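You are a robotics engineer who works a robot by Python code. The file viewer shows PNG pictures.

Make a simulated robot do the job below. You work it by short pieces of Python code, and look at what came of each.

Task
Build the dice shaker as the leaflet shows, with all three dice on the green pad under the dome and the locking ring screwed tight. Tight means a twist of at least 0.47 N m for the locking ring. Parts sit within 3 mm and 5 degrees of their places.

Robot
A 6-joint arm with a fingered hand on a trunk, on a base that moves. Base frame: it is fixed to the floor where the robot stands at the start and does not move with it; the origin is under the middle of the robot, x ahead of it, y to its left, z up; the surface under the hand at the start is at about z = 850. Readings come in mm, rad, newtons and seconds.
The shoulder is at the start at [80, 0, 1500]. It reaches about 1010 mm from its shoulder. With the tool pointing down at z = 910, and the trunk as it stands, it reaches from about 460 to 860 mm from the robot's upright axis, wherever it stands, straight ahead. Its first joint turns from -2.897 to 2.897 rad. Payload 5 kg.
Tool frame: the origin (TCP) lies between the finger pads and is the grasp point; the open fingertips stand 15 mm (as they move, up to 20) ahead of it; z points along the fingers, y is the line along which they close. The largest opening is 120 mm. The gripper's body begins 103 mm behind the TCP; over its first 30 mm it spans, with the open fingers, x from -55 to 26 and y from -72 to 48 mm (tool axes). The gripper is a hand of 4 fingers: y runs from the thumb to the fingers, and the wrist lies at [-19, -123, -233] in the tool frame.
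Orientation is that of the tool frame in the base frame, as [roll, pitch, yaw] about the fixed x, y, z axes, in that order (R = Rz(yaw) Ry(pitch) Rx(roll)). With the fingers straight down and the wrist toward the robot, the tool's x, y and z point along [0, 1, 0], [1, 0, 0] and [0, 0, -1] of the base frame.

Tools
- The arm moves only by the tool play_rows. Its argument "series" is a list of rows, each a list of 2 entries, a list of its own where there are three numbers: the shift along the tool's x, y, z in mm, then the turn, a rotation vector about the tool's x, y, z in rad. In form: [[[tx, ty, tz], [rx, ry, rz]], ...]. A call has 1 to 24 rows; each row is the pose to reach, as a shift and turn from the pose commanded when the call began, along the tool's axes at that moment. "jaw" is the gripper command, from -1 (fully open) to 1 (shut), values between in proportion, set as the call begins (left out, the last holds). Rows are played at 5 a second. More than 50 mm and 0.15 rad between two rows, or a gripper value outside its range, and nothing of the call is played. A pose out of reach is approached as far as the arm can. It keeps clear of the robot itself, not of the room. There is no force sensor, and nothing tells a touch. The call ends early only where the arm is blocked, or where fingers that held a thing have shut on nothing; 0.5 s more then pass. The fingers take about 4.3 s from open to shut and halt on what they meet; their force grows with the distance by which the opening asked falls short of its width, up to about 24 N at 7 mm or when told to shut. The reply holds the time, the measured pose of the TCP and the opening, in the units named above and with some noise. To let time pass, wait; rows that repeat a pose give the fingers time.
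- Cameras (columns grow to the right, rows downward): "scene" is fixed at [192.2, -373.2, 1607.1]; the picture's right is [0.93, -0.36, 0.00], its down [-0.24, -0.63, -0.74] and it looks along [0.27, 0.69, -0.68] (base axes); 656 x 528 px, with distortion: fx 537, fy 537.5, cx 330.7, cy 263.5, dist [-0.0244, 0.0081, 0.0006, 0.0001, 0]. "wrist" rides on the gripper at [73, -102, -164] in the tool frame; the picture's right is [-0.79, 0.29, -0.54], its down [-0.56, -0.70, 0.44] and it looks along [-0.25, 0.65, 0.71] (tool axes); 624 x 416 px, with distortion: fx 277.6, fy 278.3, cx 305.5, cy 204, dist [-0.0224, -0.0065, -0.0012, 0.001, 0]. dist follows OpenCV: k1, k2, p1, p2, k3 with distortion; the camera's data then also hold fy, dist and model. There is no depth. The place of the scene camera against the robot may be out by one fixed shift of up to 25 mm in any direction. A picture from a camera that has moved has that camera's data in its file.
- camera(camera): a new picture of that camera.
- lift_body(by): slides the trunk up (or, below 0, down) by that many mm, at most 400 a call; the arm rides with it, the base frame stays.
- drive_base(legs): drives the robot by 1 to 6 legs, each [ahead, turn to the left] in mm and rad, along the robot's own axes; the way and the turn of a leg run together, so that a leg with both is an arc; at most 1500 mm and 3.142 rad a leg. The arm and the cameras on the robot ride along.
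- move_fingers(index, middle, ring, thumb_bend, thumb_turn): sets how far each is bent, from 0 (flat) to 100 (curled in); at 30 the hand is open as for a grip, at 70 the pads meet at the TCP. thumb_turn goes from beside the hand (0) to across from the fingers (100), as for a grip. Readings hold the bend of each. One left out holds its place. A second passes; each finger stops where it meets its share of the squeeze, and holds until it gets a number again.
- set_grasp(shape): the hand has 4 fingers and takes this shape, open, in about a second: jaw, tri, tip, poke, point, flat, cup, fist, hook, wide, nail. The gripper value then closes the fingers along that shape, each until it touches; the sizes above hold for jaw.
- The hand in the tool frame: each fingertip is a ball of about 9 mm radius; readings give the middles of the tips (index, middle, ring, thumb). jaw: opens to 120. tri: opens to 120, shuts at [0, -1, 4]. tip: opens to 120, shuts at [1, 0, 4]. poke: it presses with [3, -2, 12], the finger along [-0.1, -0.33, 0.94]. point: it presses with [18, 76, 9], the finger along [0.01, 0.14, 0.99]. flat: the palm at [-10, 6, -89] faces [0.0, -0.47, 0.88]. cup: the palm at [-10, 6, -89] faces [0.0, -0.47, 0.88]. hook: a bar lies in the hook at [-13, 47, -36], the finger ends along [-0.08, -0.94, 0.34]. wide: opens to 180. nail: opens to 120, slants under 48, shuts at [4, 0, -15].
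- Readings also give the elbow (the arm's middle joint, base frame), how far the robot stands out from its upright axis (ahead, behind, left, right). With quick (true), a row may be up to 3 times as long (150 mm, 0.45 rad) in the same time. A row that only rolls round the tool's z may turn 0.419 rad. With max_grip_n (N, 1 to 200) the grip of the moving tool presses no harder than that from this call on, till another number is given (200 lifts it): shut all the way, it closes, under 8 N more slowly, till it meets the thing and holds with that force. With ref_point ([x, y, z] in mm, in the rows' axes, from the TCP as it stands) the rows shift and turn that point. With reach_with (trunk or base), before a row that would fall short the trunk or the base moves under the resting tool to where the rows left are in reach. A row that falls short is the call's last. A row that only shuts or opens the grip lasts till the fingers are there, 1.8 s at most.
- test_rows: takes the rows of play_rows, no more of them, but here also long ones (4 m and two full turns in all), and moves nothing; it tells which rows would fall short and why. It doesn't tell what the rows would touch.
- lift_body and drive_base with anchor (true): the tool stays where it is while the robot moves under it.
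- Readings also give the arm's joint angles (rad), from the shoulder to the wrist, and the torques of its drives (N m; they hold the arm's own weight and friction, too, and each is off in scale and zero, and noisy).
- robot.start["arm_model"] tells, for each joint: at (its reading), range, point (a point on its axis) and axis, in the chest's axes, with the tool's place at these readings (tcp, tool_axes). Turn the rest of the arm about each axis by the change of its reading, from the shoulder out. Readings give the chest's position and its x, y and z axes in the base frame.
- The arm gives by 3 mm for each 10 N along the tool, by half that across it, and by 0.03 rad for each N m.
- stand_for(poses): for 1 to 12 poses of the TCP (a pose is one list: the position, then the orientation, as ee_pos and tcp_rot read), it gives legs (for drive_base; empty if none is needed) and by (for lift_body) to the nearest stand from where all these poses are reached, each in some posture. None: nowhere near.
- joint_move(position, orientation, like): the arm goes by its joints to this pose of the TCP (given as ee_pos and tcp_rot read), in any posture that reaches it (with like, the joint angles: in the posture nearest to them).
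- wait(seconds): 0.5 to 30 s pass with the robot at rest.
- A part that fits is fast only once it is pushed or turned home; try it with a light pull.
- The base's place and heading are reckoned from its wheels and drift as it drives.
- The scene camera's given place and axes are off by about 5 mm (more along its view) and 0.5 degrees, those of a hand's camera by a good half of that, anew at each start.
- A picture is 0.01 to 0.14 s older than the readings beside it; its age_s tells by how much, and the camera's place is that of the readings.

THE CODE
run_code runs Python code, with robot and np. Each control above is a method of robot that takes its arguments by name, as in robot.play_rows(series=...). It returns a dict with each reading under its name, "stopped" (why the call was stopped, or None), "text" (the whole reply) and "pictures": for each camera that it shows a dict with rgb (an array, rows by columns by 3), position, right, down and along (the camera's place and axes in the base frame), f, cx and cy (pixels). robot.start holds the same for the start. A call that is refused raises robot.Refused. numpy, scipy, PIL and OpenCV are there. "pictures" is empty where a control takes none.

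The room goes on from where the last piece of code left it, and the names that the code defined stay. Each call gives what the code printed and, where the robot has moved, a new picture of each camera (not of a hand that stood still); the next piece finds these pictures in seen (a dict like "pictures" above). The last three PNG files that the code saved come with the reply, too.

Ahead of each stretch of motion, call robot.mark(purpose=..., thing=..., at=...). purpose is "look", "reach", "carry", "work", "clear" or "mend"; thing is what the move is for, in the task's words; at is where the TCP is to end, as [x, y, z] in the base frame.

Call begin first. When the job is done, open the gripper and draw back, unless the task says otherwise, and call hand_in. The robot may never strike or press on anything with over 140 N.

Request:
begin()

```text
The code runs in /workdir/runs/start0.
t: 0.0
ee_pos: [279.4, 659.5, 1138.7]
tcp_rot: [3.141, 0.0, 1.574]
grip_width: 119.6
shape: jaw
bend: [30.0, 30.0, 30.0, 30.0, 97.0]
fingertips: [[8.0, 68.3, 3.4], [-14.0, 69.2, 5.2], [-36.1, 68.4, 0.2], [-0.4, -68.4, 1.4]]
joint angles: [-1.452, 0.817, 0.0, 1.229, -0.677, -1.878, 1.183]
joint torques: [0.59, 27.6, -0.64, 9.02, -1.54, 0.41, 0.04]
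elbow: [116.4, 319.9, 1250.9]
trunk travel left (down, up): [-779.0, 61.0]
robot x, y, heading: [1.9, -3.6, -0.004]
stands out: [371.0, 296.0, 749.0, 338.0]
chest position: [0.5, 0.4, 1499.4]
chest axes: [[1.0, 0.0, 0.0], [0.0, 1.0, -0.0002], [0.0, 0.0002, 1.0]]
at 0 s; pictures: scene, wrist
```

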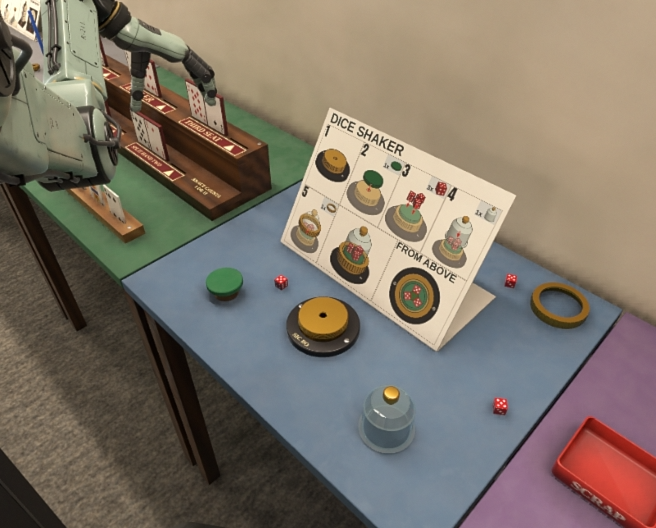

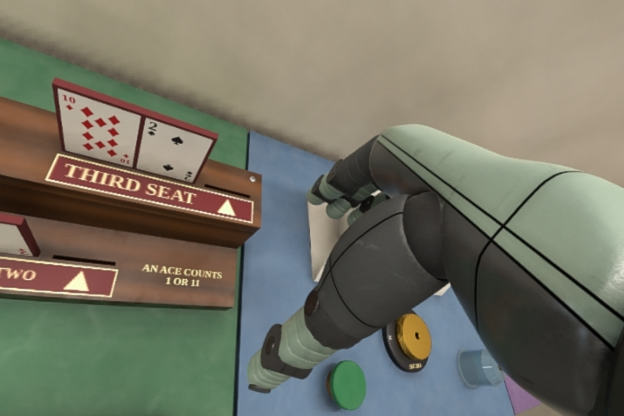

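```python
import numpy as np, cv2
from PIL import Image
s=robot.start
for k,v in s.items():
    if k not in('pictures','text'): print(k,v)
for c,p in s['pictures'].items():
    print(c,{k:v for k,v in p.items() if k!='rgb'})
im=s['pictures']['scene']['rgb']
def crop(im,x0,y0,x1,y1,sc,fn):
    Image.fromarray(im[y0:y1,x0:x1]).resize(((x1-x0)*sc,(y1-y0)*sc),Image.LANCZOS).save(fn)
crop(im,270,100,530,360,5,'a.png')
crop(im,190,250,430,460,5,'b.png')
```

```text
stopped None
t 0.0
ee_pos [279.4, 659.5, 1138.7]
tcp_rot [3.141, 0.0, 1.574]
grip_width 119.6
shape jaw
bend [30.0, 30.0, 30.0, 30.0, 97.0]
fingertips [[8.0, 68.3, 3.4], [-14.0, 69.2, 5.2], [-36.1, 68.4, 0.2], [-0.4, -68.4, 1.4]]
joint angles [-1.452, 0.817, 0.0, 1.229, -0.677, -1.878, 1.183]
joint torques [0.59, 27.6, -0.64, 9.02, -1.54, 0.41, 0.04]
elbow [116.4, 319.9, 1250.9]
trunk travel left (down, up) [-779.0, 61.0]
robot x, y, heading [1.9, -3.6, -0.004]
stands out [371.0, 296.0, 749.0, 338.0]
chest position [0.5, 0.4, 1499.4]
chest axes [[1.0, 0.0, 0.0], [0.0, 1.0, -0.0002], [0.0, 0.0002, 1.0]]
arm_model {'at': [-1.45176, 0.81664, 0.0, 1.22906, -0.67719, -1.87728, 1.18403], 'range': [[-2.86234, 2.86234], [-1.15192, 2.16421], [0.0, 0.0], [0.03491, 2.56563], [-2.86234, 2.86234], [-2.00713, 2.00713], [-3.00197, 3.00197]], 'point': [[79.9, -0.4, 105.1], [79.9, -0.4, 0.1], [90.5, 88.1, -83.5], [118.3, 320.7, -250.4], [131.9, 434.3, -235.0], [156.3, 638.3, -129.2], [198.4, 638.3, -185.1]], 'axis': [[0.0, 0.0002, -1.0], [0.9929, -0.1187, 0.0], [0.0, 0.0, 0.0], [0.9929, -0.1187, 0.0], [0.1056, 0.8829, 0.4576], [0.7397, -0.3773, 0.5572], [0.6018, 0.0003, -0.7987]], 'slides': [False, False, False, False, False, False, False], 'tcp': [279.2, 657.8, -362.2], 'tool_axes': [[-0.0001, 1.0, 0.0003], [1.0, 0.0001, -0.0001],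 [-0.0001, 0.0003, -1.0]]}
scene {'position': array([ 192.2, -373.2, 1607.1]), 'right': array([ 0.9328, -0.3604,  0.    ]), 'down': array([-0.2435, -0.6303, -0.7371]), 'along': array([ 0.2657,  0.6876, -0.6757]), 'f': 537.0, 'cx': 330.7, 'cy': 263.5, 'fy': 537.5, 'dist': array([-0.0244,  0.0081,  0.0006,  0.0001,  0.    ]), 'model': 'radial', 'age_s': 0.079}
wrist {'position': array([ 178. ,  732.6, 1302.6]), 'right': array([ 0.2882, -0.7894,  0.542 ]), 'down': array([-0.7003, -0.5597, -0.4429]), 'along': array([ 0.653 , -0.252 , -0.7142]), 'f': 277.6, 'cx': 305.5, 'cy': 204.0, 'fy': 278.3, 'dist': array([-0.0224, -0.0065, -0.0012,  0.001 ,  0.    ]), 'model': 'radial', 'age_s': 0.026}
at 0 s; pictures: a.png, b.png
```

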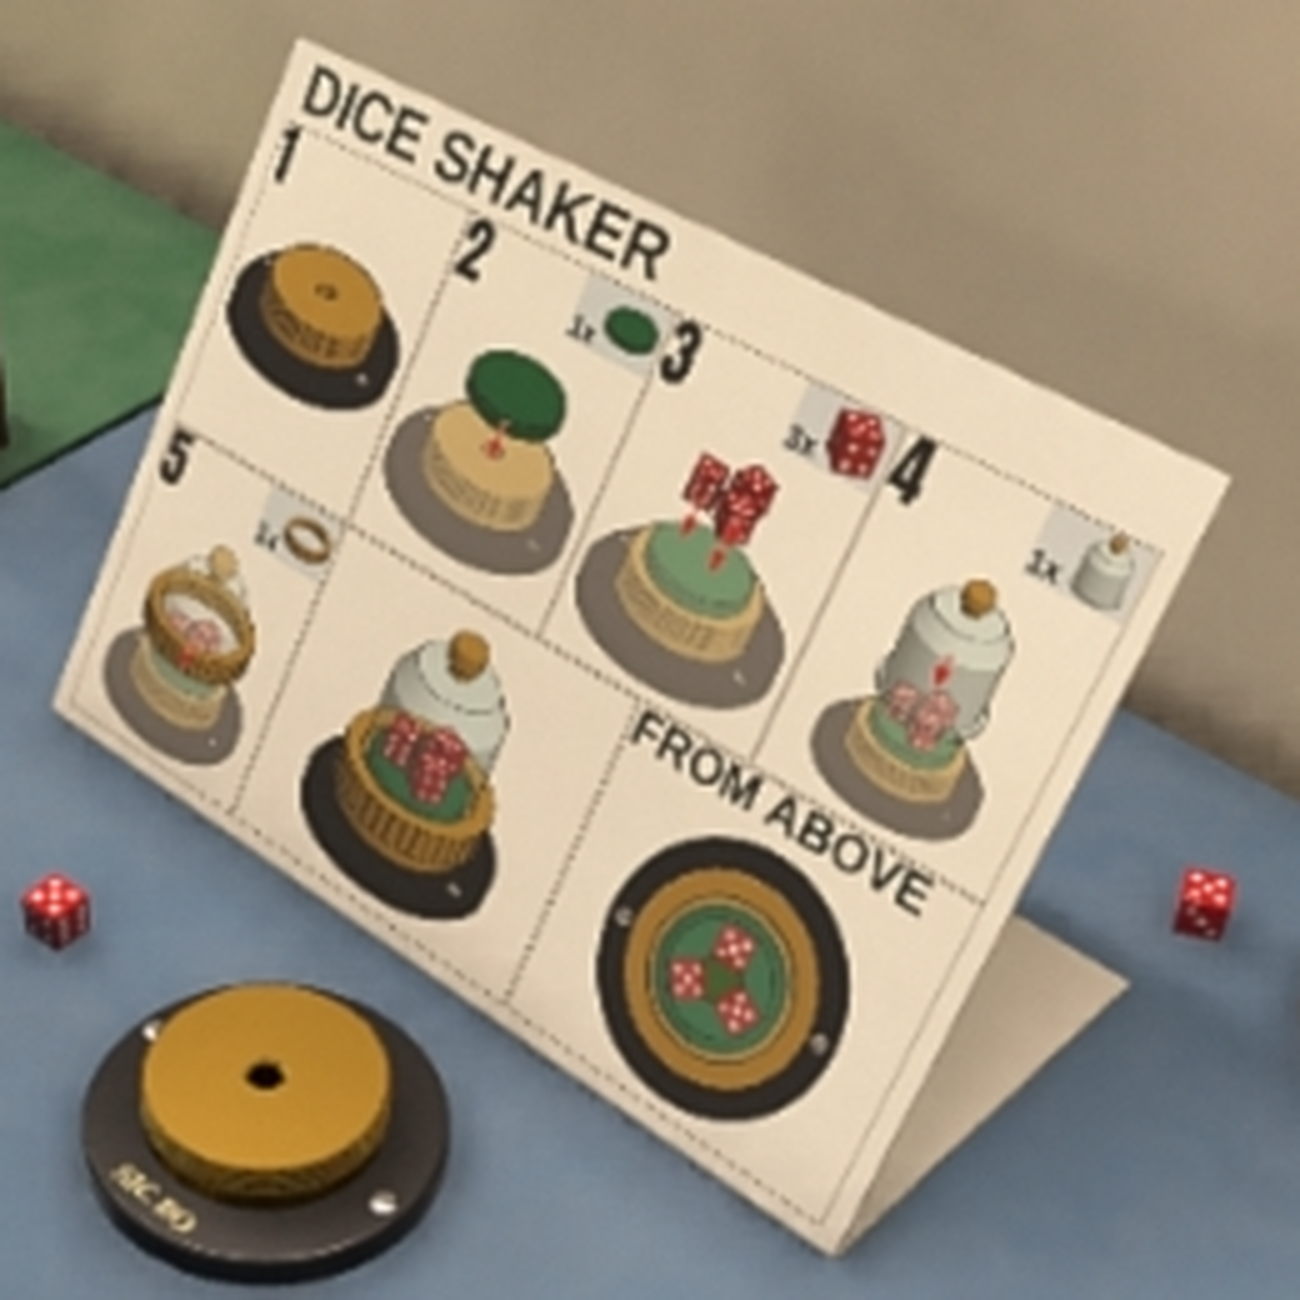

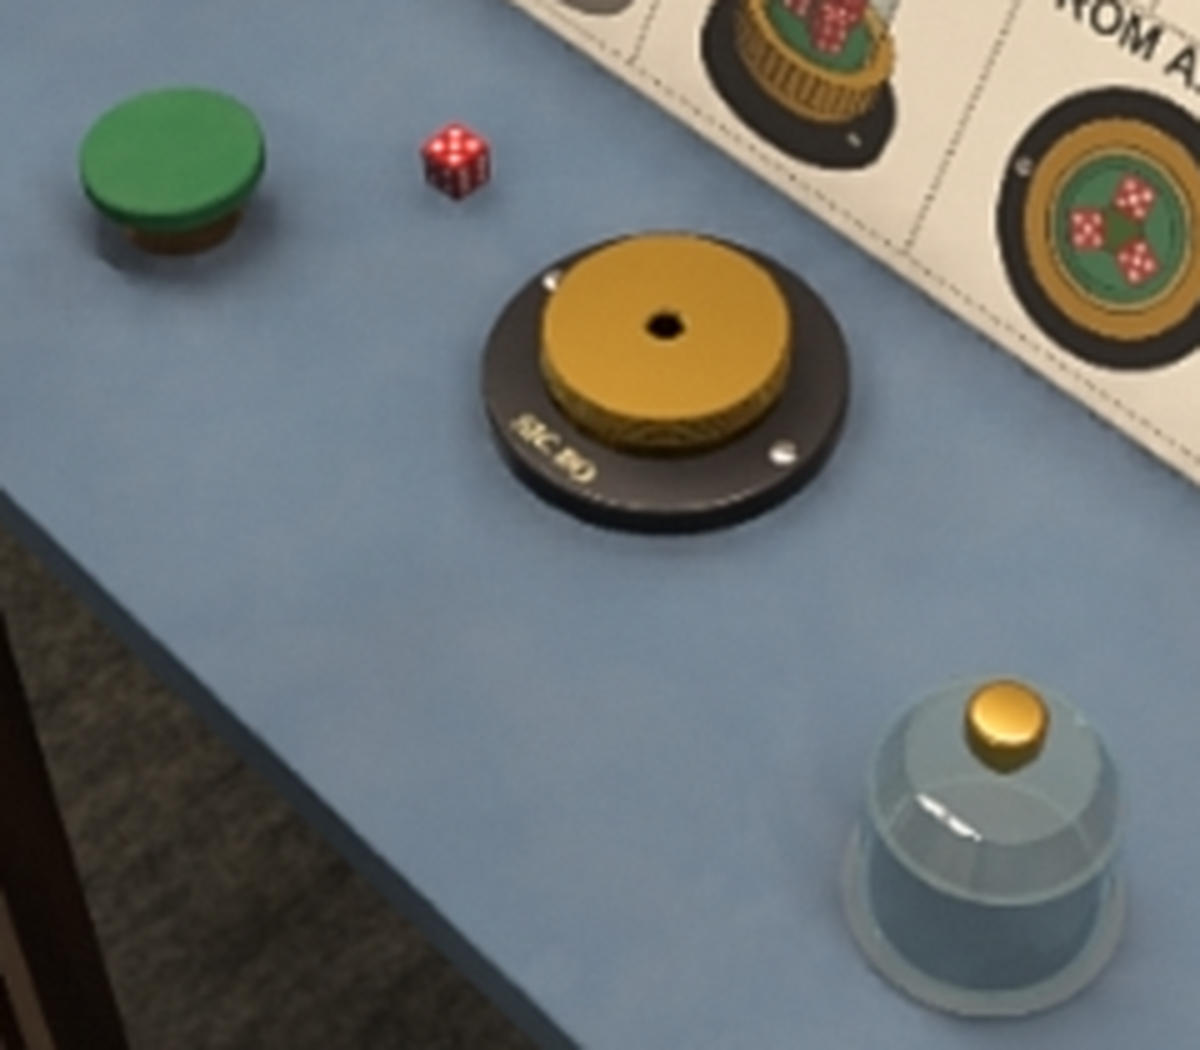

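```python
from scipy.spatial.transform import Rotation as Rot
def avg(cam,n=8):
    ims=[];p=None;P=[]
    for i in range(n):
        p=robot.camera(camera=cam)['pictures'][cam]; ims.append(p['rgb'].astype(float)); P.append(p)
    p=dict(p); p['rgb']=np.clip(np.mean(ims,0)+.5,0,255).astype(np.uint8); p['flt']=np.mean(ims,0)
    for k in('position','right','down','along'): p[k]=np.mean([q[k] for q in P],0)
    return p
def KD(p): return np.array([[p['f'],0,p['cx']],[0,p['fy'],p['cy']],[0,0,1.]]),np.array(p['dist'],float)
def CR(p):
    M=np.array([p['right'],p['down'],p['along']]).T
    u,_,vt=np.linalg.svd(M); return u@vt
def ray(p,u,v):
    K,D=KD(p); x=cv2.undistortPoints(np.array([[[u,v]]],float),K,D)[0,0]
    d=CR(p)@np.array([x[0],x[1],1]); return d/np.linalg.norm(d)
def hit(p,u,v,z):
    d=ray(p,u,v); o=np.array(p['position']); return o+d*(z-o[2])/d[2]
def proj(p,X):
    X=np.atleast_2d(np.array(X,float)); K,D=KD(p)
    Xc=(X-p['position'])@CR(p)
    return cv2.projectPoints(Xc,np.zeros(3),np.zeros(3),K,D)[0][:,0]
def tri(obs):
    A=np.zeros((3,3));b=np.zeros(3)
    for p,u,v in obs:
        d=ray(p,u,v);M=np.eye(3)-np.outer(d,d);A+=M;b+=M@p['position']
    X=np.linalg.solve(A,b)
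    return X,[np.round(proj(p,X)[0]-[u,v],2) for p,u,v in obs]
S0=avg('scene',12);W0=avg('wrist',12)
print(W0['position'],W0['along'])
np.set_printoptions(precision=2,suppress=True)
src=np.float32([[329.5,107.3],[515.5,195],[437,351],[280,241.5]])
dst=np.float32([[0,0],[1500,0],[1500,1060],[0,1060]])
H=cv2.getPerspectiveTransform(src,dst)
Image.fromarray(cv2.warpPerspective(S0['rgb'],H,(1500,1060),flags=cv2.INTER_LANCZOS4)).save('a.png')
crop(W0['rgb'],310,290,520,416,6,'b.png')
crop(S0['rgb'],470,260,610,430,7,'c.png')
```

```text
[ 178.   732.6 1302.6] [ 0.653  -0.252  -0.7142]
at 0 s; pictures: a.png, b.png, c.png
```

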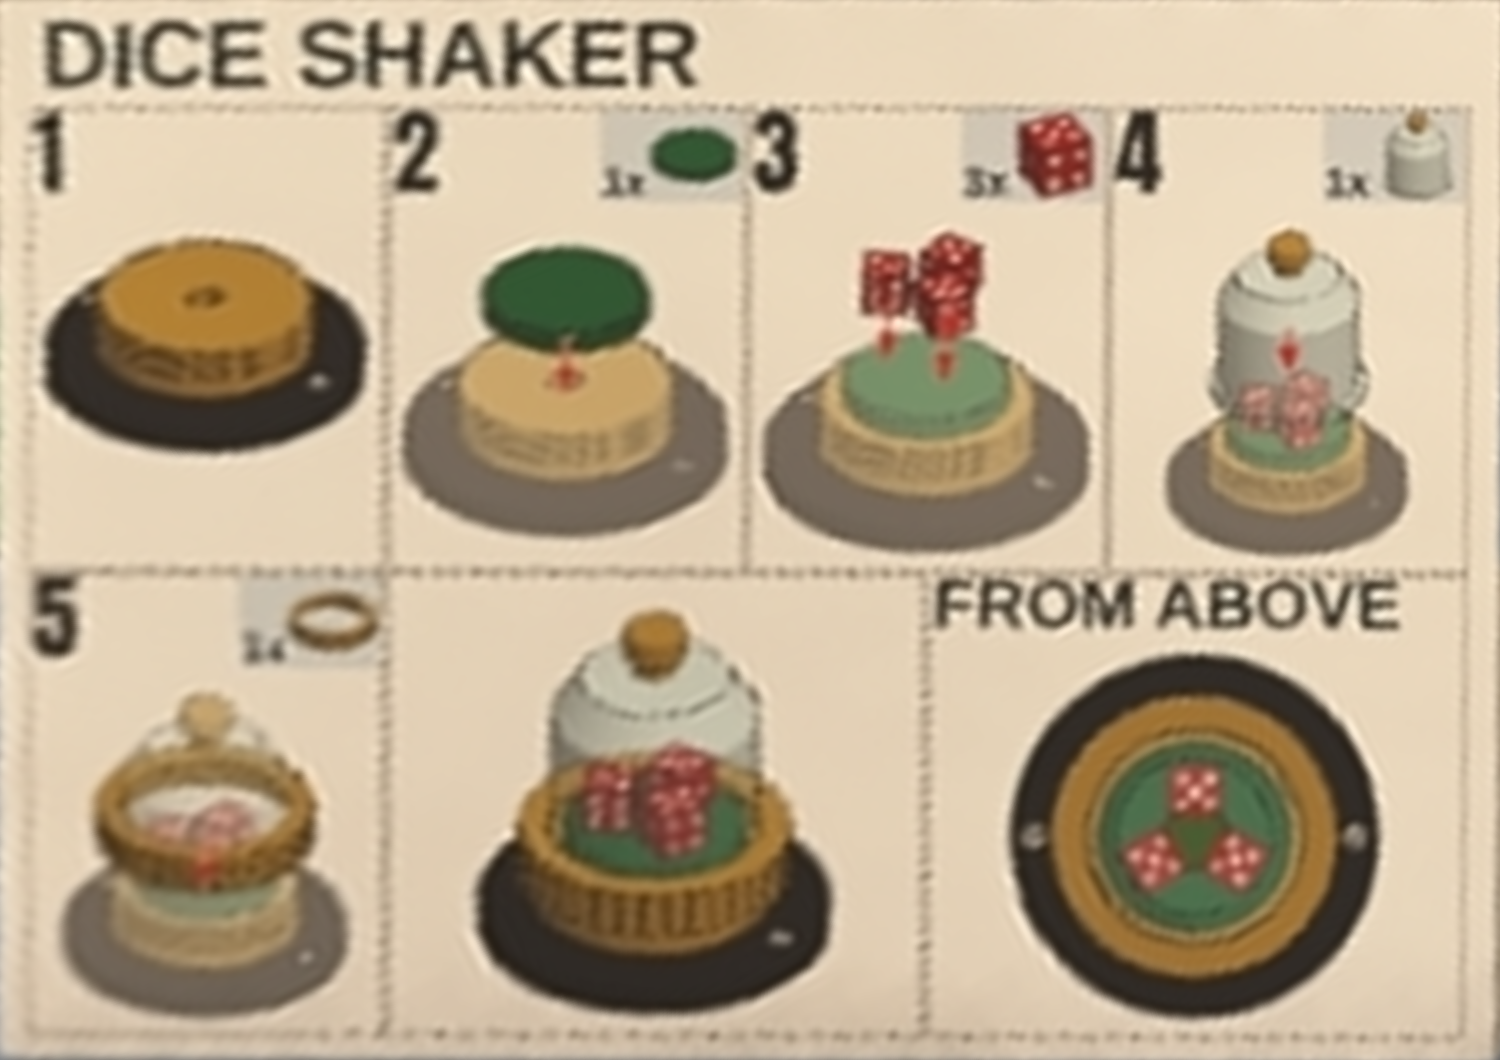

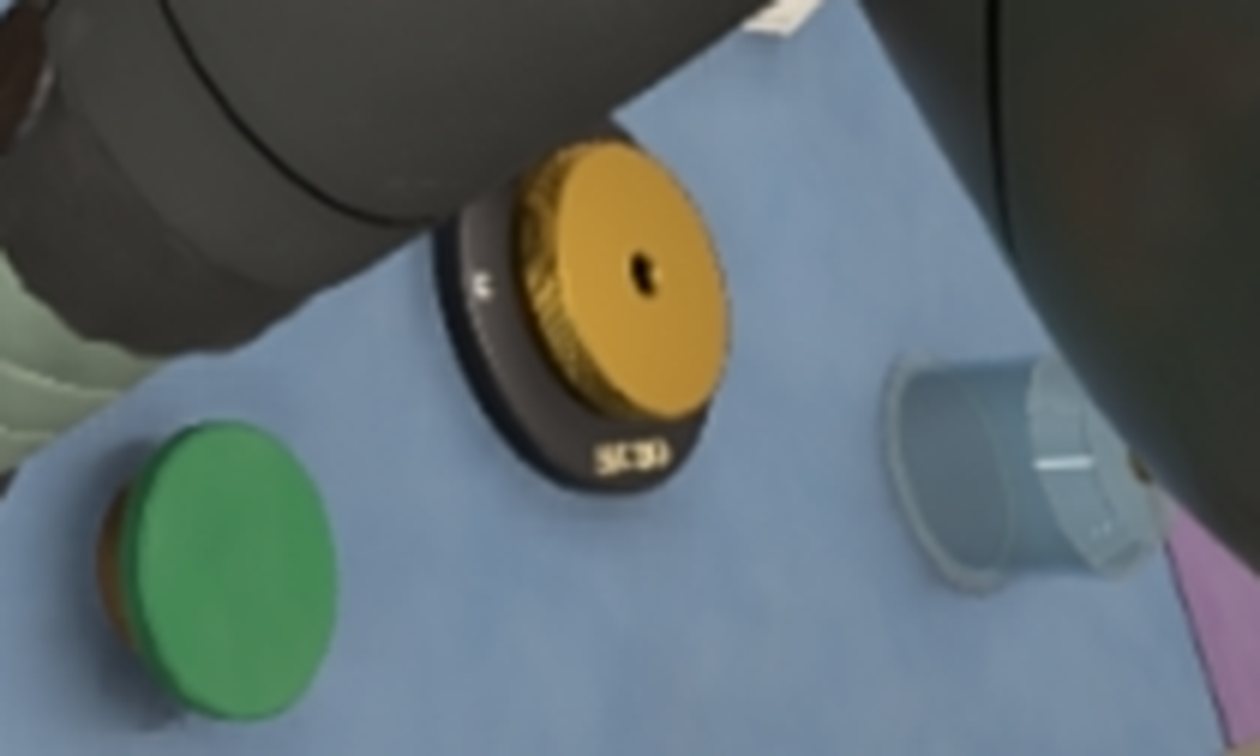

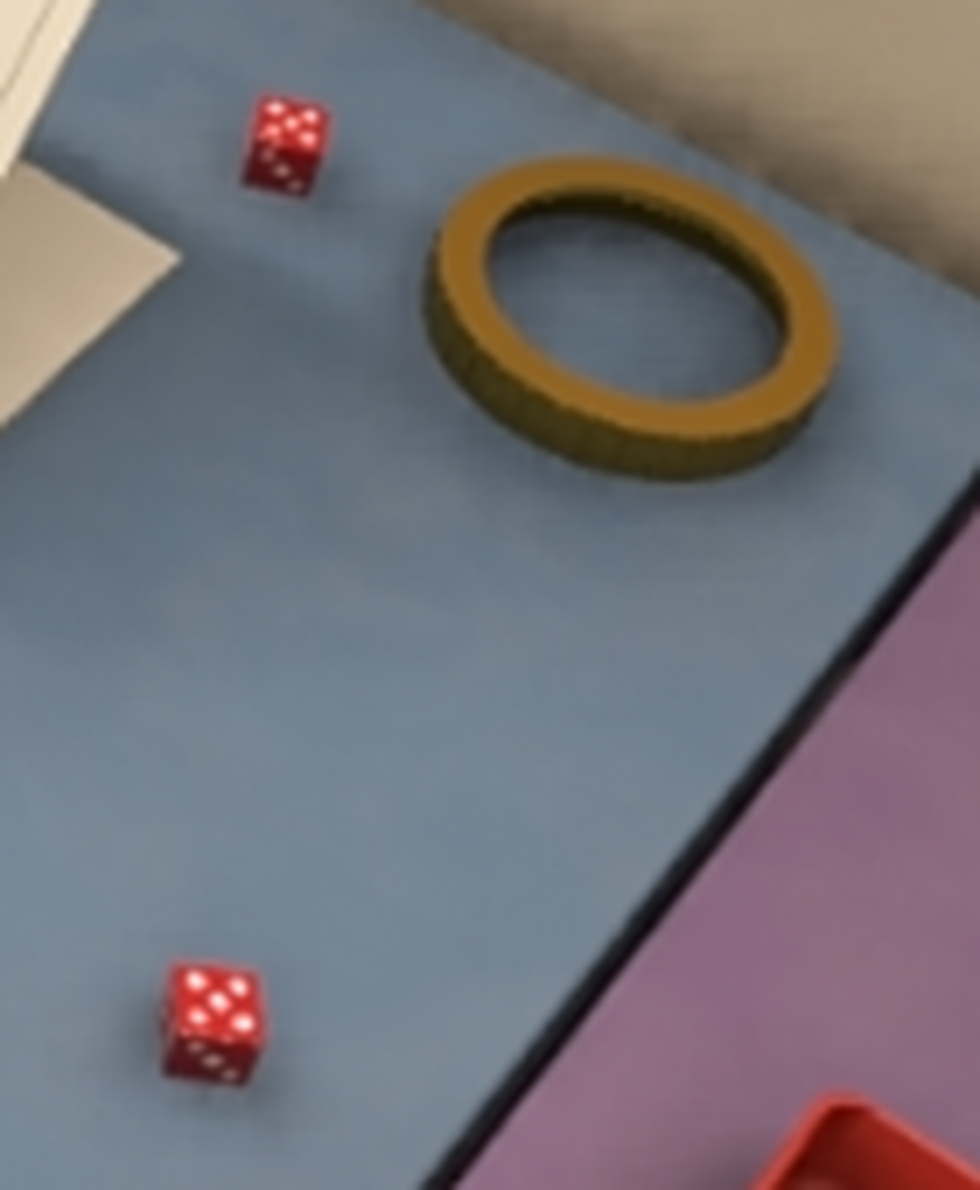

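```python
def px(x0,y0,sc,u,v): return (x0+(u+.5)/sc-.5,y0+(v+.5)/sc-.5)
sb=lambda u,v:px(190,250,5,u,v); wb=lambda u,v:px(310,290,6,u,v); sc_=lambda u,v:px(470,260,7,u,v); sa=lambda u,v:px(270,100,5,u,v)
print('hole',tri([(S0,*sb(664,325)),(W0,*wb(644,274))]))
print('pad',tri([(S0,*sb(172,151)),(W0,*wb(238,570))]))
print('screw',tri([(S0,*sb(553,282)),(W0,*wb(482,286))]))
print('leaf corner',tri([(S0,*sa(836,1256)),(W0,*wb(787,36))]))
print('dome bottom',tri([(S0,*sb(984,895)),(W0,*wb(950,472))]))
for n,uv in dict(tFL=(121,281),tBR=(620,309),tF=(374,527),tR=(457,527),tBL=(305,179),lf1=(280,241.5),lf2=(437,351),lf3=sa(1130,985),dome=sb(984,895)).items(): print(n,hit(S0,*uv,850))
for n,uv in dict(d1=sb(455,146),d2=sc_(218,1000),d3=sc_(292,122),ring=sc_(637,297)).items(): print(n,hit(S0,*uv,866))
for n,uv in dict(tBL=(249,130),tL=(238,410)).items(): print(n,hit(W0,*uv,850))
print('leaf top', tri([(S0,329.5,107.3),(W0,312,192)]))
for z in (1020,1040,1060,1080): print(hit(S0,329.5,107.3,z),hit(S0,515.5,195,z))
crop(W0['rgb'],230,110,450,300,5,'a.png')
crop(S0['rgb'],0,0,290,260,4,'b.png')
```

```text
hole (array([422.69, 242.64, 887.42]), [array([ 4.45, -3.38]), array([-1.26,  4.82])])
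pad (array([276.63, 394.68, 885.32]), [array([ 4.37, -2.06]), array([-1.4 ,  6.22])])
screw (array([397.88, 296.45, 865.4 ]), [array([ 4.35, -3.07]), array([-1.32,  4.97])])
leaf corner (array([589.34, 116.7 , 855.18]), [array([ 3.29, -3.26]), array([-1.04,  2.88])])
dome bottom (array([442.68,  11.3 , 852.13]), [array([ 4.87, -3.61]), array([-0.74,  3.98])])
tFL [ 75.51 501.37 850.  ]
tBR [961.95  76.54 850.  ]
tF [ 353.5 -119.6  850. ]
tR [ 459.09 -160.73  850.  ]
tBL [542.97 714.39 850.  ]
lf1 [412.17 503.43 850.  ]
lf2 [583.08 115.25 850.  ]
lf3 [756.72 191.43 850.  ]
dome [433.52   9.45 850.  ]
d1 [374.85 374.91 866.  ]
d2 [618.72 -22.95 866.  ]
d3 [805.02 214.22 866.  ]
ring [852.44 122.55 866.  ]
tBL [677.94 769.92 850.  ]
tL [198.02 549.56 850.  ]
leaf top (array([ 534.53,  626.19, 1034.3 ]), [array([-17.6,  22.2]), array([ 18.93, -31.98])])
[ 618.28  737.49 1020.  ] [ 817.14  276.93 1020.  ]
[ 603.77  699.66 1040.  ] [ 795.85  254.78 1040.  ]
[ 589.25  661.82 1060.  ] [ 774.56  232.63 1060.  ]
[ 574.74  623.98 1080.  ] [ 753.27  210.49 1080.  ]
at 0 s; pictures: a.png, b.png
```

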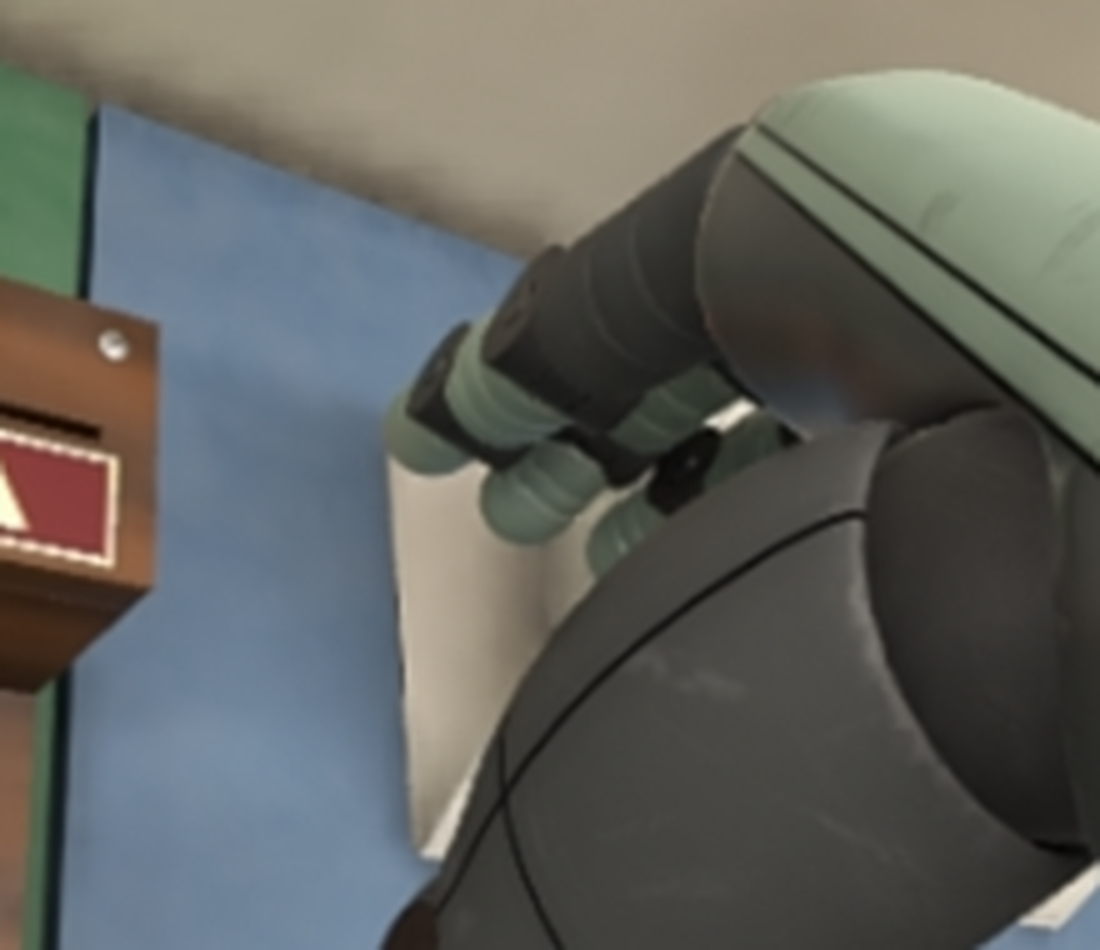

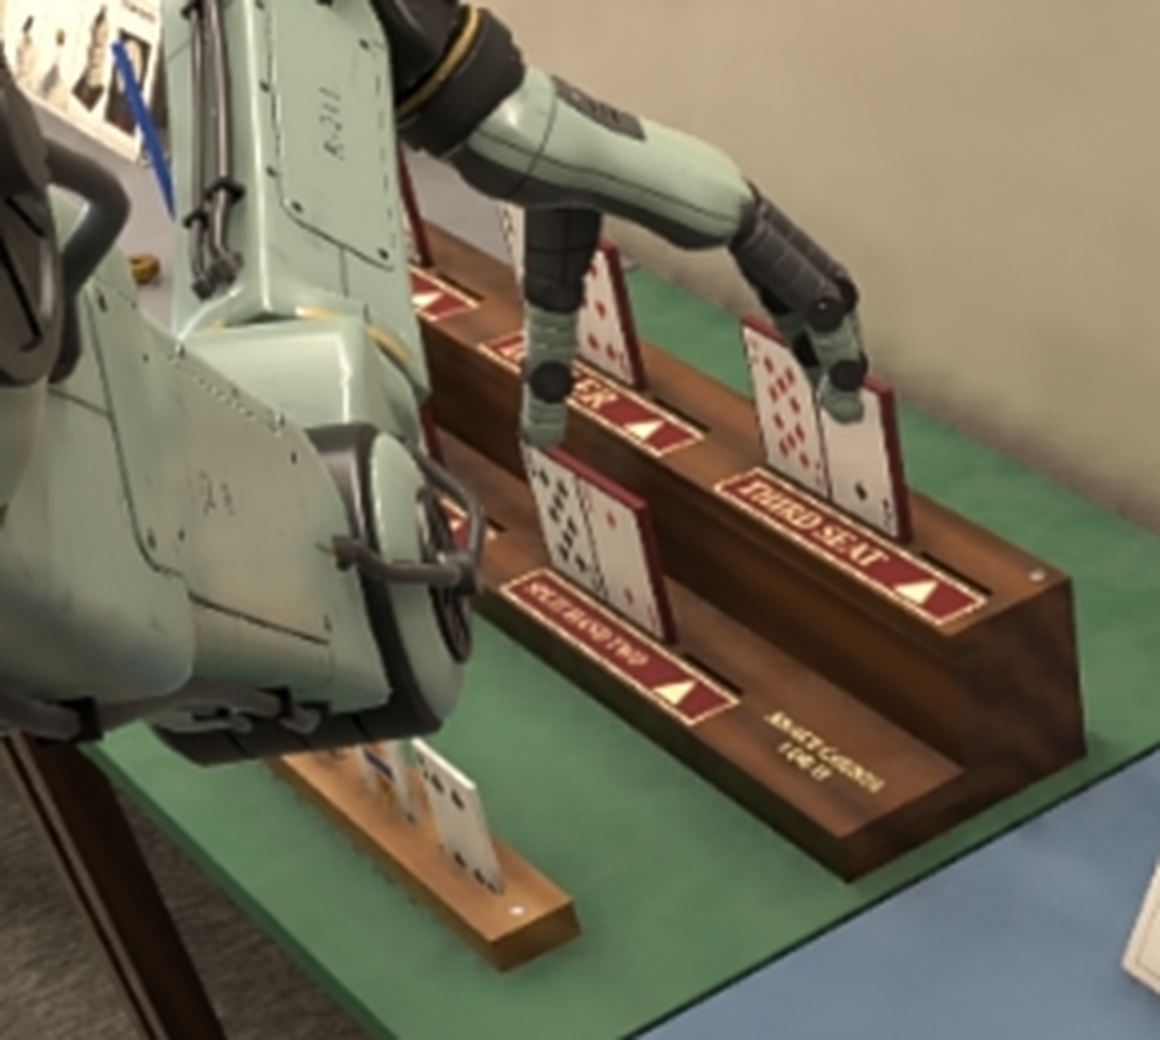

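```python
def sheet(items,fn,cols=3,cell=520):
    # items: (img,x0,y0,size) ; draws tick labels in source pixels
    rows=(len(items)+cols-1)//cols
    out=np.zeros((rows*cell,cols*cell,3),np.uint8)
    for i,it in enumerate(items):
        im,x0,y0,sz=it[:4]; k=cell/sz
        M=np.array([[k,0,-(x0-.5)*k-.5],[0,k,-(y0-.5)*k-.5]])
        t=cv2.warpAffine(im,M,(cell,cell),flags=cv2.INTER_CUBIC)
        st=10 if sz<=130 else 20
        for u in range((int(x0)//st+1)*st,int(x0+sz),st):
            X=int((u-x0+.5)*k); cv2.line(t,(X,0),(X,8),(255,255,0),1); cv2.putText(t,str(u),(X-14,20),0,.4,(255,255,0),1)
        for v in range((int(y0)//st+1)*st,int(y0+sz),st):
            Y=int((v-y0+.5)*k); cv2.line(t,(0,Y),(8,Y),(255,255,0),1); cv2.putText(t,str(v),(10,Y+4),0,.4,(255,255,0),1)
        if len(it)>4:
            for pts,col in it[4]:
                for u,v in np.atleast_2d(pts):
                    cv2.circle(t,(int(round(((u-x0+.5)*k-.5)*16)),int(round(((v-y0+.5)*k-.5)*16))),20,col,-1,cv2.LINE_AA,4)
        out[(i//cols)*cell:(i//cols+1)*cell,(i%cols)*cell:(i%cols+1)*cell]=t
    Image.fromarray(out).save(fn)
sheet([(S0['rgb'],195,255,60),(S0['rgb'],280,282,88),(S0['rgb'],345,375,86),(S0['rgb'],522,268,76),(S0['rgb'],115,80,40),(S0['rgb'],190,75,40)],'a.png')
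sheet([(W0['rgb'],300,165,70),(W0['rgb'],235,340,70)],'b.png',cols=2,cell=700)
def Rof(r): return Rot.from_euler('xyz',r['tcp_rot']).as_matrix()
def tipsW(r): return np.array(r['ee_pos'])+np.array(r['fingertips'])@Rof(r).T
print(proj(S0,tipsW(s)));print(proj(W0,tipsW(s)))
rr=robot.camera(camera='scene'); print({k:v for k,v in rr.items() if k!='pictures'})
```

```text
[[216.28  91.25]
 [219.24  96.54]
 [220.96  98.86]
 [147.25 103.6 ]]
[[316.15 194.47]
 [334.05 208.37]
 [355.52 219.94]
 [267.55 362.95]]
{'stopped': None, 'text': 'taken', 'taken': ''}
at 0 s; pictures: a.png, b.png
```

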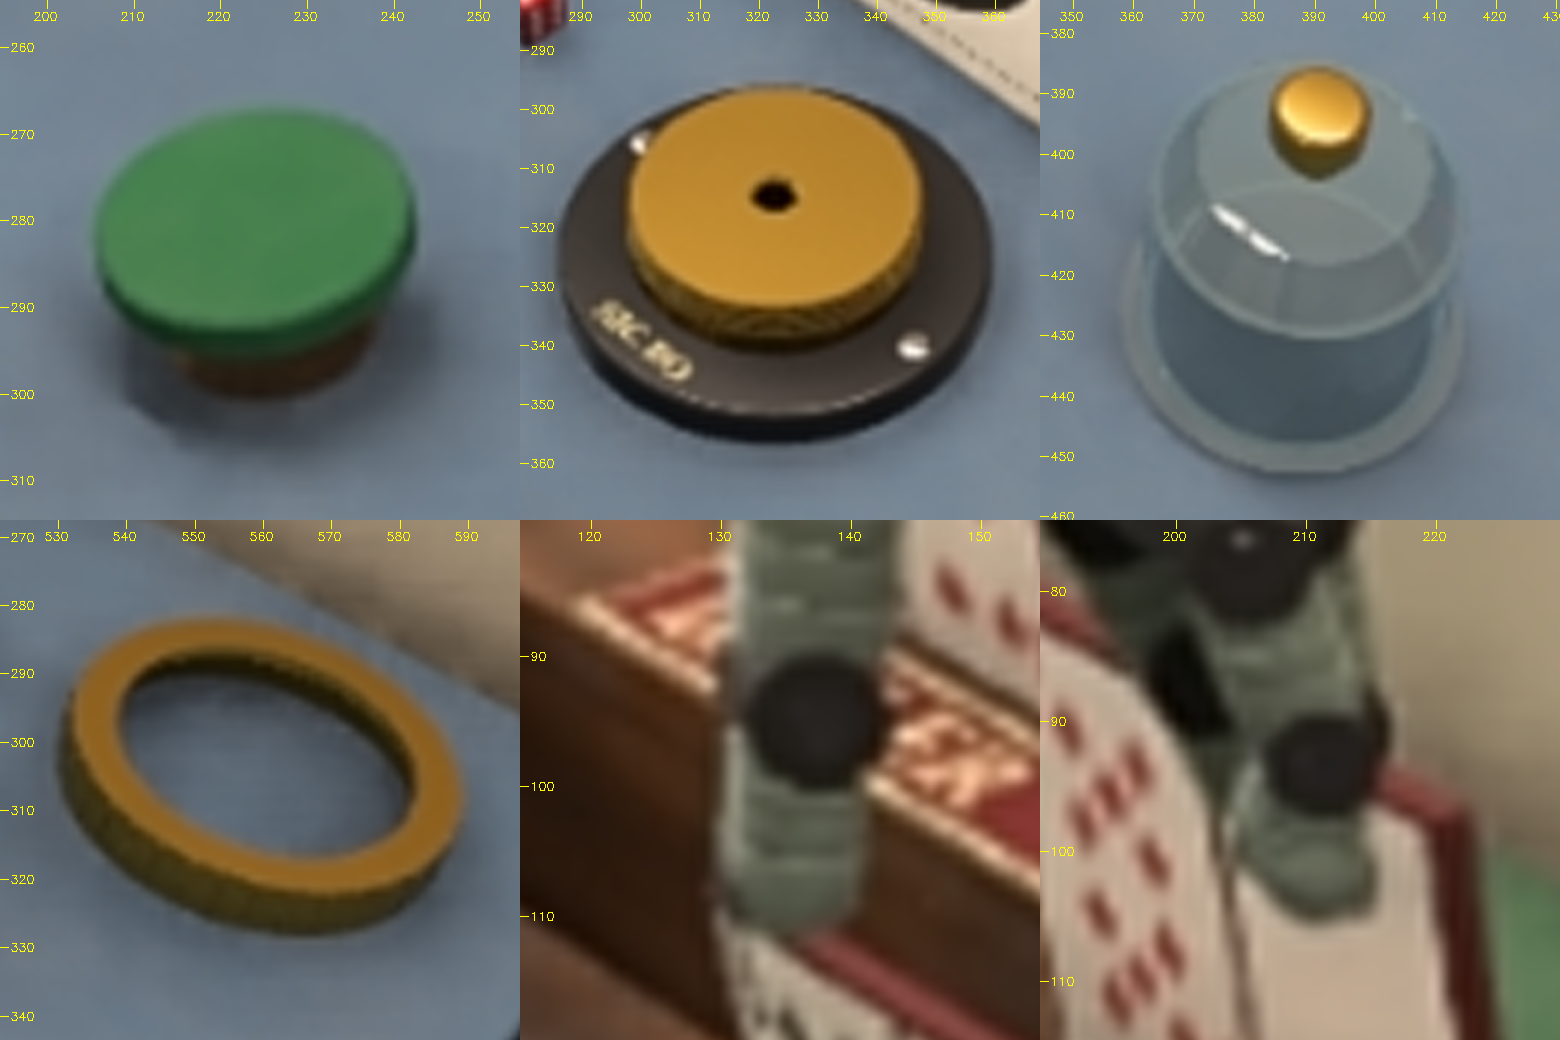

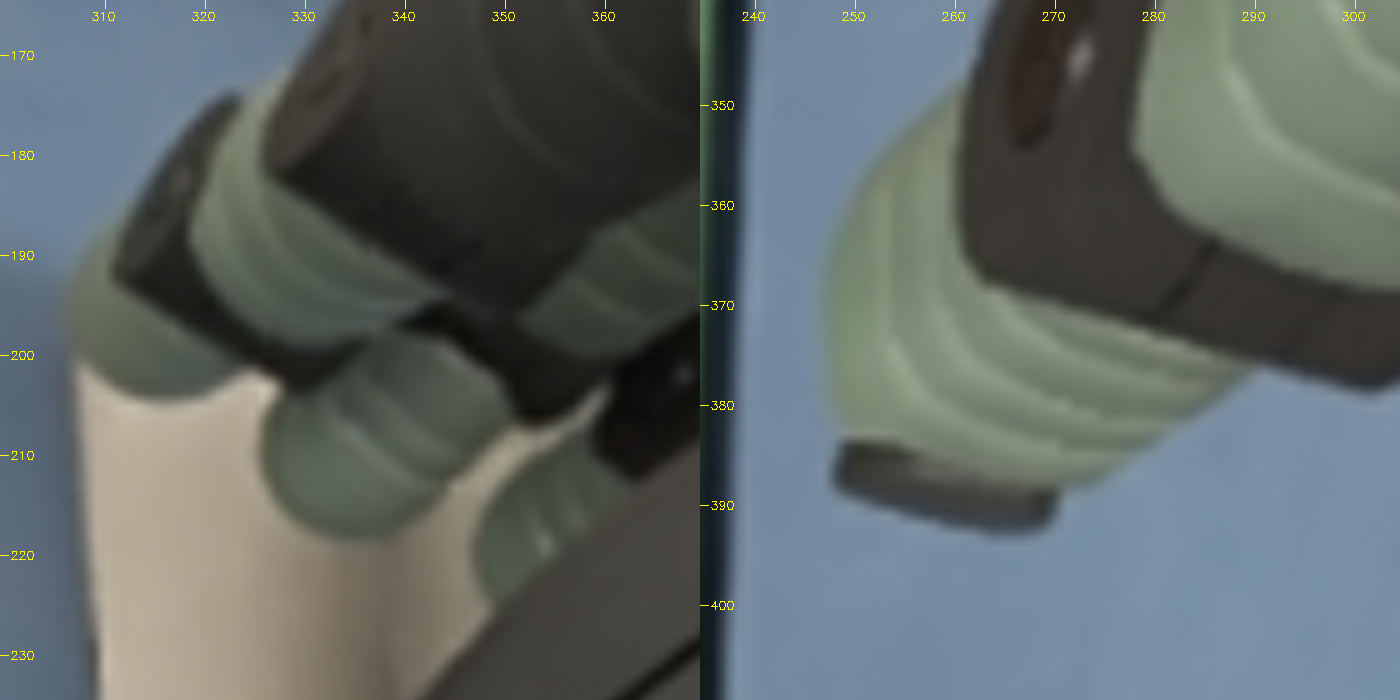

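```python
from scipy.optimize import least_squares
from scipy.ndimage import map_coordinates, gaussian_filter1d
PIC={'S0':S0,'W0':W0}
PAR={}; PRI={}
def addp(n,v,sig=None):
    PAR[n]=np.atleast_1d(np.array(v,float))
    if sig is not None: PRI[n]=(PAR[n].copy(),np.array(sig,float))
addp('S',[0]*6,[15,15,15,.009,.009,.009]); addp('W',[0]*6,[3,3,4,.005,.005,.005]); addp('eW0',[0]*6,[.4]*3+[.0015]*3)
def cam(n,P=None):
    P=P or PAR; p=PIC[n] if isinstance(n,str) else n
    kind='S' if p['f']>400 else 'W'
    c=P[kind]+(P.get('e'+n,0) if isinstance(n,str) else 0); R=CR(p)
    R2=R@Rot.from_rotvec(c[3:]).as_matrix()
    q=dict(p); q['position']=np.array(p['position'])+R@c[:3]; q['right'],q['down'],q['along']=R2.T
    return q
# circles: name -> (centre par, z func, r par)
addp('zt',850,5)
addp('base',[430,235]);addp('hB',30);addp('rB',47);addp('hF',10);addp('rF',68);addp('rH',7)
addp('pad',[283,388]);addp('hP',30);addp('rP',36);addp('tP',8)
addp('ring',[870,115]);addp('hR',20);addp('rRo',55);addp('rRi',43)
addp('dome',[450,3]);addp('rDf',46)
CIR={'brass':lambda P:(P['base'],P['zt']+P['hB'],P['rB']),'hole':lambda P:(P['base'],P['zt']+P['hB'],P['rH']),
 'brassLow':lambda P:(P['base'],P['zt']+P['hF'],P['rB']),
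 'footTop':lambda P:(P['base'],P['zt']+P['hF'],P['rF']),'footLow':lambda P:(P['base'],P['zt'],P['rF']),
 'padTop':lambda P:(P['pad'],P['zt']+P['hP'],P['rP']),'padLow':lambda P:(P['pad'],P['zt']+P['hP']-P['tP'],P['rP']),
 'ringTop':lambda P:(P['ring'],P['zt']+P['hR'],P['rRo']),'ringLow':lambda P:(P['ring'],P['zt'],P['rRo']),'ringIn':lambda P:(P['ring'],P['zt']+P['hR'],P['rRi']),
 'domeLow':lambda P:(P['dome'],P['zt'],P['rDf'])}
def cpts(name,ang,P=None):
    c,z,r=CIR[name](P or PAR); return np.c_[c[0]+r*np.cos(ang),c[1]+r*np.sin(ang),z+0*ang]
PT={'hole':lambda P:np.r_[P['base'],P['zt']+P['hB']],'padc':lambda P:np.r_[P['pad'],P['zt']+P['hP']],'domec':lambda P:np.r_[P['dome'],P['zt']+1.5],'ringc':lambda P:np.r_[P['ring'],P['zt']+P['hR']]}
def freept(n,v,ontable=False):
    if ontable: addp(n,v[:2]); PT[n]=lambda P,n=n:np.r_[P[n],P['zt']]
    else: addp(n,v); PT[n]=lambda P,n=n:P[n]
def fixpt(n,v): PT[n]=lambda P,v=np.array(v):v
OBS=[];EDG={}
def resid(P,detail=False):
    C={n:cam(n,P) for n in PIC}; r=[];d={}
    for n,(m,sg) in PRI.items(): r.append((P[n]-m)/sg)
    for pn,n,uv,sg in OBS:
        e=proj(C[pn],PT[n](P))[0]-uv; r.append(e/sg); d[pn,n]=e
    for (pn,n),(ang,pts,nor,sg) in EDG.items():
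        e=((proj(C[pn],cpts(n,ang,P))-pts)*nor).sum(1); r.append(e/sg); d[pn,n]=np.array([e.mean(),e.std(),len(e)])
    return d if detail else np.concatenate(r)
def solve(show=True):
    ks=list(PAR); sz=np.cumsum([0]+[len(PAR[k]) for k in ks]); x0=np.concatenate([PAR[k] for k in ks])
    un=lambda x:{k:x[sz[i]:sz[i+1]] for i,k in enumerate(ks)}
    o=least_squares(lambda x:np.r_[resid(un(x)),(x-x0)/300],x0,loss='soft_l1',x_scale='jac',max_nfev=25)
    PAR.update({k:v.copy() for k,v in un(o.x).items()}); sd=un(np.sqrt(np.diag(np.linalg.pinv(o.jac.T@o.jac))))
    if show:
        for k in ks: print(k,np.round(PAR[k],4 if len(PAR[k])==6 else 2).tolist(),'+-',sd[k])
        for k,v in resid(PAR,True).items(): print('  ',k,v)
T=tipsW(s)
for i in range(4): fixpt('t0_%d'%i,T[i])
freept('lc',[590,115],True); freept('scL',[398,296,862]); freept('wsc',[450,730,950]); freept('wc',[300,620,870])
OBS+=[('S0','t0_3',(135.6,106),.8),('S0','t0_2',(210.8,100.5),.8),('W0','t0_0',(316.2,194.7),1),('W0','t0_1',(335.3,208.7),1),('W0','t0_2',(356.7,219.7),1),
 ('S0','hole',sb(664,325),.4),('W0','hole',wb(644,274),.4),('S0','padc',sb(172,151),1),('W0','padc',wb(238,570),1),('S0','domec',sb(984,895),1.5),('W0','domec',wb(950,472),1.5),
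 ('S0','lc',sa(836,1256),1),('W0','lc',wb(787,36),1),('S0','scL',sb(553,282),1),('W0','scL',wb(482,286),1),('S0','ringc',sc_(637,297),1.5),
 ('S0','wsc',px(0,0,4,1037,575),.5),('W0','wsc',px(230,110,5,114,346),.5)]
solve()
```

```text
S [15.788, -5.3826, 5.4077, -0.0, 0.0031, 0.0015] +- [ 8.96  7.73 10.46  0.01  0.01  0.  ]
W [-0.2996, -0.3826, 0.9354, -0.0011, -0.0014, 0.0015] +- [1.37 1.28 3.34 0.   0.   0.  ]
eW0 [-0.0053, -0.0067, 0.0091, -0.0001, -0.0001, 0.0001] +- [0.4 0.4 0.4 0.  0.  0. ]
zt [852.1] +- [3.95]
base [433.43, 240.23] +- [2.95 4.34]
hB [33.47] +- [2.38]
rB [47.0] +- [300.]
hF [10.0] +- [300.]
rF [68.0] +- [300.]
rH [7.0] +- [300.]
pad [286.83, 394.51] +- [2.53 3.41]
hP [31.59] +- [3.31]
rP [36.0] +- [300.]
tP [8.0] +- [300.]
ring [867.55, 118.04] +- [179.26 133.54]
hR [19.84] +- [200.32]
rRo [55.0] +- [300.]
rRi [43.0] +- [300.]
dome [452.16, 8.88] +- [4.36 6.94]
rDf [46.0] +- [300.]
lc [600.98, 113.46] +- [4.78 5.95]
scL [408.76, 294.58, 863.28] +- [2.98 4.2  3.76]
wsc [455.34, 712.12, 975.6] +- [2.25 1.67 2.61]
wc [300.0, 620.0, 870.0] +- [300. 300. 300.]
   ('S0', 't0_3') [ 0.41 -0.3 ]
   ('S0', 't0_2') [-0.52  0.36]
   ('W0', 't0_0') [ 0.75 -0.18]
   ('W0', 't0_1') [-0.37 -0.27]
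   ('W0', 't0_2') [-0.2   0.31]
   ('S0', 'hole') [ 0.14 -0.1 ]
   ('W0', 'hole') [-0.07  0.19]
   ('S0', 'padc') [-0.71  0.29]
   ('W0', 'padc') [ 0.18 -0.53]
   ('S0', 'domec') [-0.05 -0.44]
   ('W0', 'domec') [1.18 0.07]
   ('S0', 'lc') [-0.15  0.61]
   ('W0', 'lc') [-0.46 -0.52]
   ('S0', 'scL') [ 0.05 -0.04]
   ('W0', 'scL') [-0.03  0.06]
   ('S0', 'ringc') [0. 0.]
   ('S0', 'wsc') [ 0.01 -0.02]
   ('W0', 'wsc') [-0.01  0.01]
at 0 s; pictures: none, as the robot has not moved
```

```python
def edges(pn,name,ranges,w=2.0,sg=.5,step=8,minmag=3):
    # ranges in degrees, 0 = the side facing the camera, counter-clockwise from above
    c=cam(pn); ctr=CIR[name](PAR)[0]; a0=np.arctan2(*(c['position'][:2]-ctr)[::-1])
    ang=a0+np.radians(np.concatenate([np.arange(a,b+.1,step) for a,b in ranges]))
    p=proj(c,cpts(name,ang)); t=proj(c,cpts(name,ang+.01))-p; t/=np.linalg.norm(t,axis=1)[:,None]; n=np.c_[t[:,1],-t[:,0]]
    im=PIC[pn].get('flt',PIC[pn]['rgb'].astype(float)); ss=np.arange(-w-1,w+1.01,.1); keep=[];out=[]
    for i in range(len(p)):
        q=p[i]+ss[:,None]*n[i]
        if q.min()<1 or q[:,0].max()>im.shape[1]-2 or q[:,1].max()>im.shape[0]-2: continue
        x0,y0=np.maximum(np.floor(q.min(0)).astype(int)-4,0); x1,y1=np.ceil(q.max(0)).astype(int)+5
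        pr=np.stack([map_coordinates(im[y0:y1,x0:x1,k],[q[:,1]-y0,q[:,0]-x0],order=3,mode='nearest') for k in range(3)],1)
        g=np.linalg.norm(gaussian_filter1d(pr,3,axis=0,order=1),axis=1)[10:-10]*10; j=g.argmax()
        if 0<j<len(g)-1 and g[j]>minmag: keep.append(i); out.append(q[j+10])
    if keep: EDG[pn,name]=(ang[keep],np.array(out),n[keep],sg)
def overlay(pn,names,x0,y0,sz):
    c=cam(pn); a=np.radians(np.arange(0,360,6.)); L=[]
    for n in names:
        L.append((proj(c,cpts(n,a)),(255,0,255)))
        if (pn,n) in EDG: L.append((EDG[pn,n][1],(0,255,255)))
    return (PIC[pn]['rgb'],x0,y0,sz,L)
PAR['rB'][:]=45;PAR['rF'][:]=67;PAR['hF'][:]=12;PAR['rRo'][:]=53;PAR['rRi'][:]=41;PAR['hR'][:]=18
for it in range(2):
    w=2 if it==0 else 1.2
    edges('S0','brass',[(-180,175)],w);edges('S0','hole',[(-180,175)],w,step=30);edges('S0','footLow',[(-75,75)],w);edges('S0','footTop',[(100,145),(-145,-100)],w)
    edges('S0','padTop',[(-180,175)],w);edges('S0','padLow',[(-70,70)],1.2)
    edges('S0','ringTop',[(-180,175)],w);edges('S0','ringIn',[(-180,175)],w);edges('S0','ringLow',[(-75,75)],w);edges('S0','domeLow',[(-80,80)],w)
    edges('W0','brass',[(80,280)],w);edges('W0','padTop',[(-180,175)],w);edges('W0','footLow',[(0,80)],w)
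    solve(it==1)
B=['brass','hole','footLow','footTop']
sheet([overlay('S0',['padTop','padLow'],195,255,60),overlay('S0',B,280,282,88),overlay('S0',['domeLow'],345,375,86),overlay('S0',['ringTop','ringIn','ringLow'],522,268,76),overlay('W0',B,372,302,76),overlay('W0',['padTop','padLow'],315,352,64)],'a.png')
```

```text
S [15.0356, -9.5902, 2.8063, -0.0035, 0.0044, 0.0004] +- [6.74 5.34 9.51 0.   0.01 0.  ]
W [0.5181, -0.227, 4.0462, -0.0008, -0.0032, 0.0029] +- [1.25 1.21 2.49 0.   0.   0.  ]
eW0 [0.0091, -0.004, 0.0285, -0.0001, -0.0002, 0.0002] +- [0.4 0.4 0.4 0.  0.  0. ]
zt [848.46] +- [3.06]
base [434.71, 241.46] +- [2.54 4.04]
hB [36.42] +- [0.83]
rB [44.71] +- [0.43]
hF [12.92] +- [1.7]
rF [67.61] +- [0.78]
rH [6.37] +- [0.39]
pad [288.48, 395.87] +- [1.67 2.7 ]
hP [35.5] +- [1.02]
rP [35.5] +- [0.33]
tP [8.64] +- [0.57]
ring [875.8, 123.39] +- [6.08 5.72]
hR [18.41] +- [0.5]
rRo [52.15] +- [0.52]
rRi [40.12] +- [0.42]
dome [453.91, 10.71] +- [3.59 5.98]
rDf [43.64] +- [0.66]
lc [603.55, 114.51] +- [4.43 6.02]
scL [409.77, 295.94, 862.09] +- [2.68 3.99 3.49]
wsc [455.55, 711.52, 975.82] +- [2.09 1.48 2.36]
wc [300.0, 620.0, 870.0] +- [300. 300. 300.]
   ('S0', 't0_3') [ 0.46 -0.03]
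   ('S0', 't0_2') [-0.53  0.71]
   ('W0', 't0_0') [ 0.46 -0.39]
   ('W0', 't0_1') [-0.39 -0.32]
   ('W0', 't0_2') [0.09 0.37]
   ('S0', 'hole') [-0.02  0.37 12.  ]
   ('W0', 'hole') [0.31 0.06]
   ('S0', 'padc') [-0.14 -0.34]
   ('W0', 'padc') [ 0.47 -0.69]
   ('S0', 'domec') [-0.37 -0.4 ]
   ('W0', 'domec') [ 0.66 -0.18]
   ('S0', 'lc') [-0.22  1.33]
   ('W0', 'lc') [-0.86 -0.96]
   ('S0', 'scL') [ 0.07 -0.05]
   ('W0', 'scL') [-0.03  0.08]
   ('S0', 'ringc') [-0.23 -0.76]
   ('S0', 'wsc') [-0.01  0.02]
   ('W0', 'wsc') [ 0.01 -0.01]
   ('S0', 'brass') [ 0.08  0.44 44.  ]
   ('S0', 'footLow') [-0.04  0.17 19.  ]
   ('S0', 'footTop') [ 0.    0.08 11.  ]
   ('S0', 'padTop') [-0.01  0.26 43.  ]
   ('S0', 'padLow') [ 0.    0.25 17.  ]
   ('S0', 'ringTop') [-0.    0.12 45.  ]
   ('S0', 'ringIn') [-0.02  0.21 44.  ]
   ('S0', 'ringLow') [ 0.   0.1 19. ]
   ('S0', 'domeLow') [-0.    0.35 18.  ]
   ('W0', 'brass') [ 0.07  0.34 25.  ]
   ('W0', 'padTop') [ 0.02  0.26 43.  ]
   ('W0', 'footLow') [ 0.06  0.1  11.  ]
at 0 s; pictures: a.png
```

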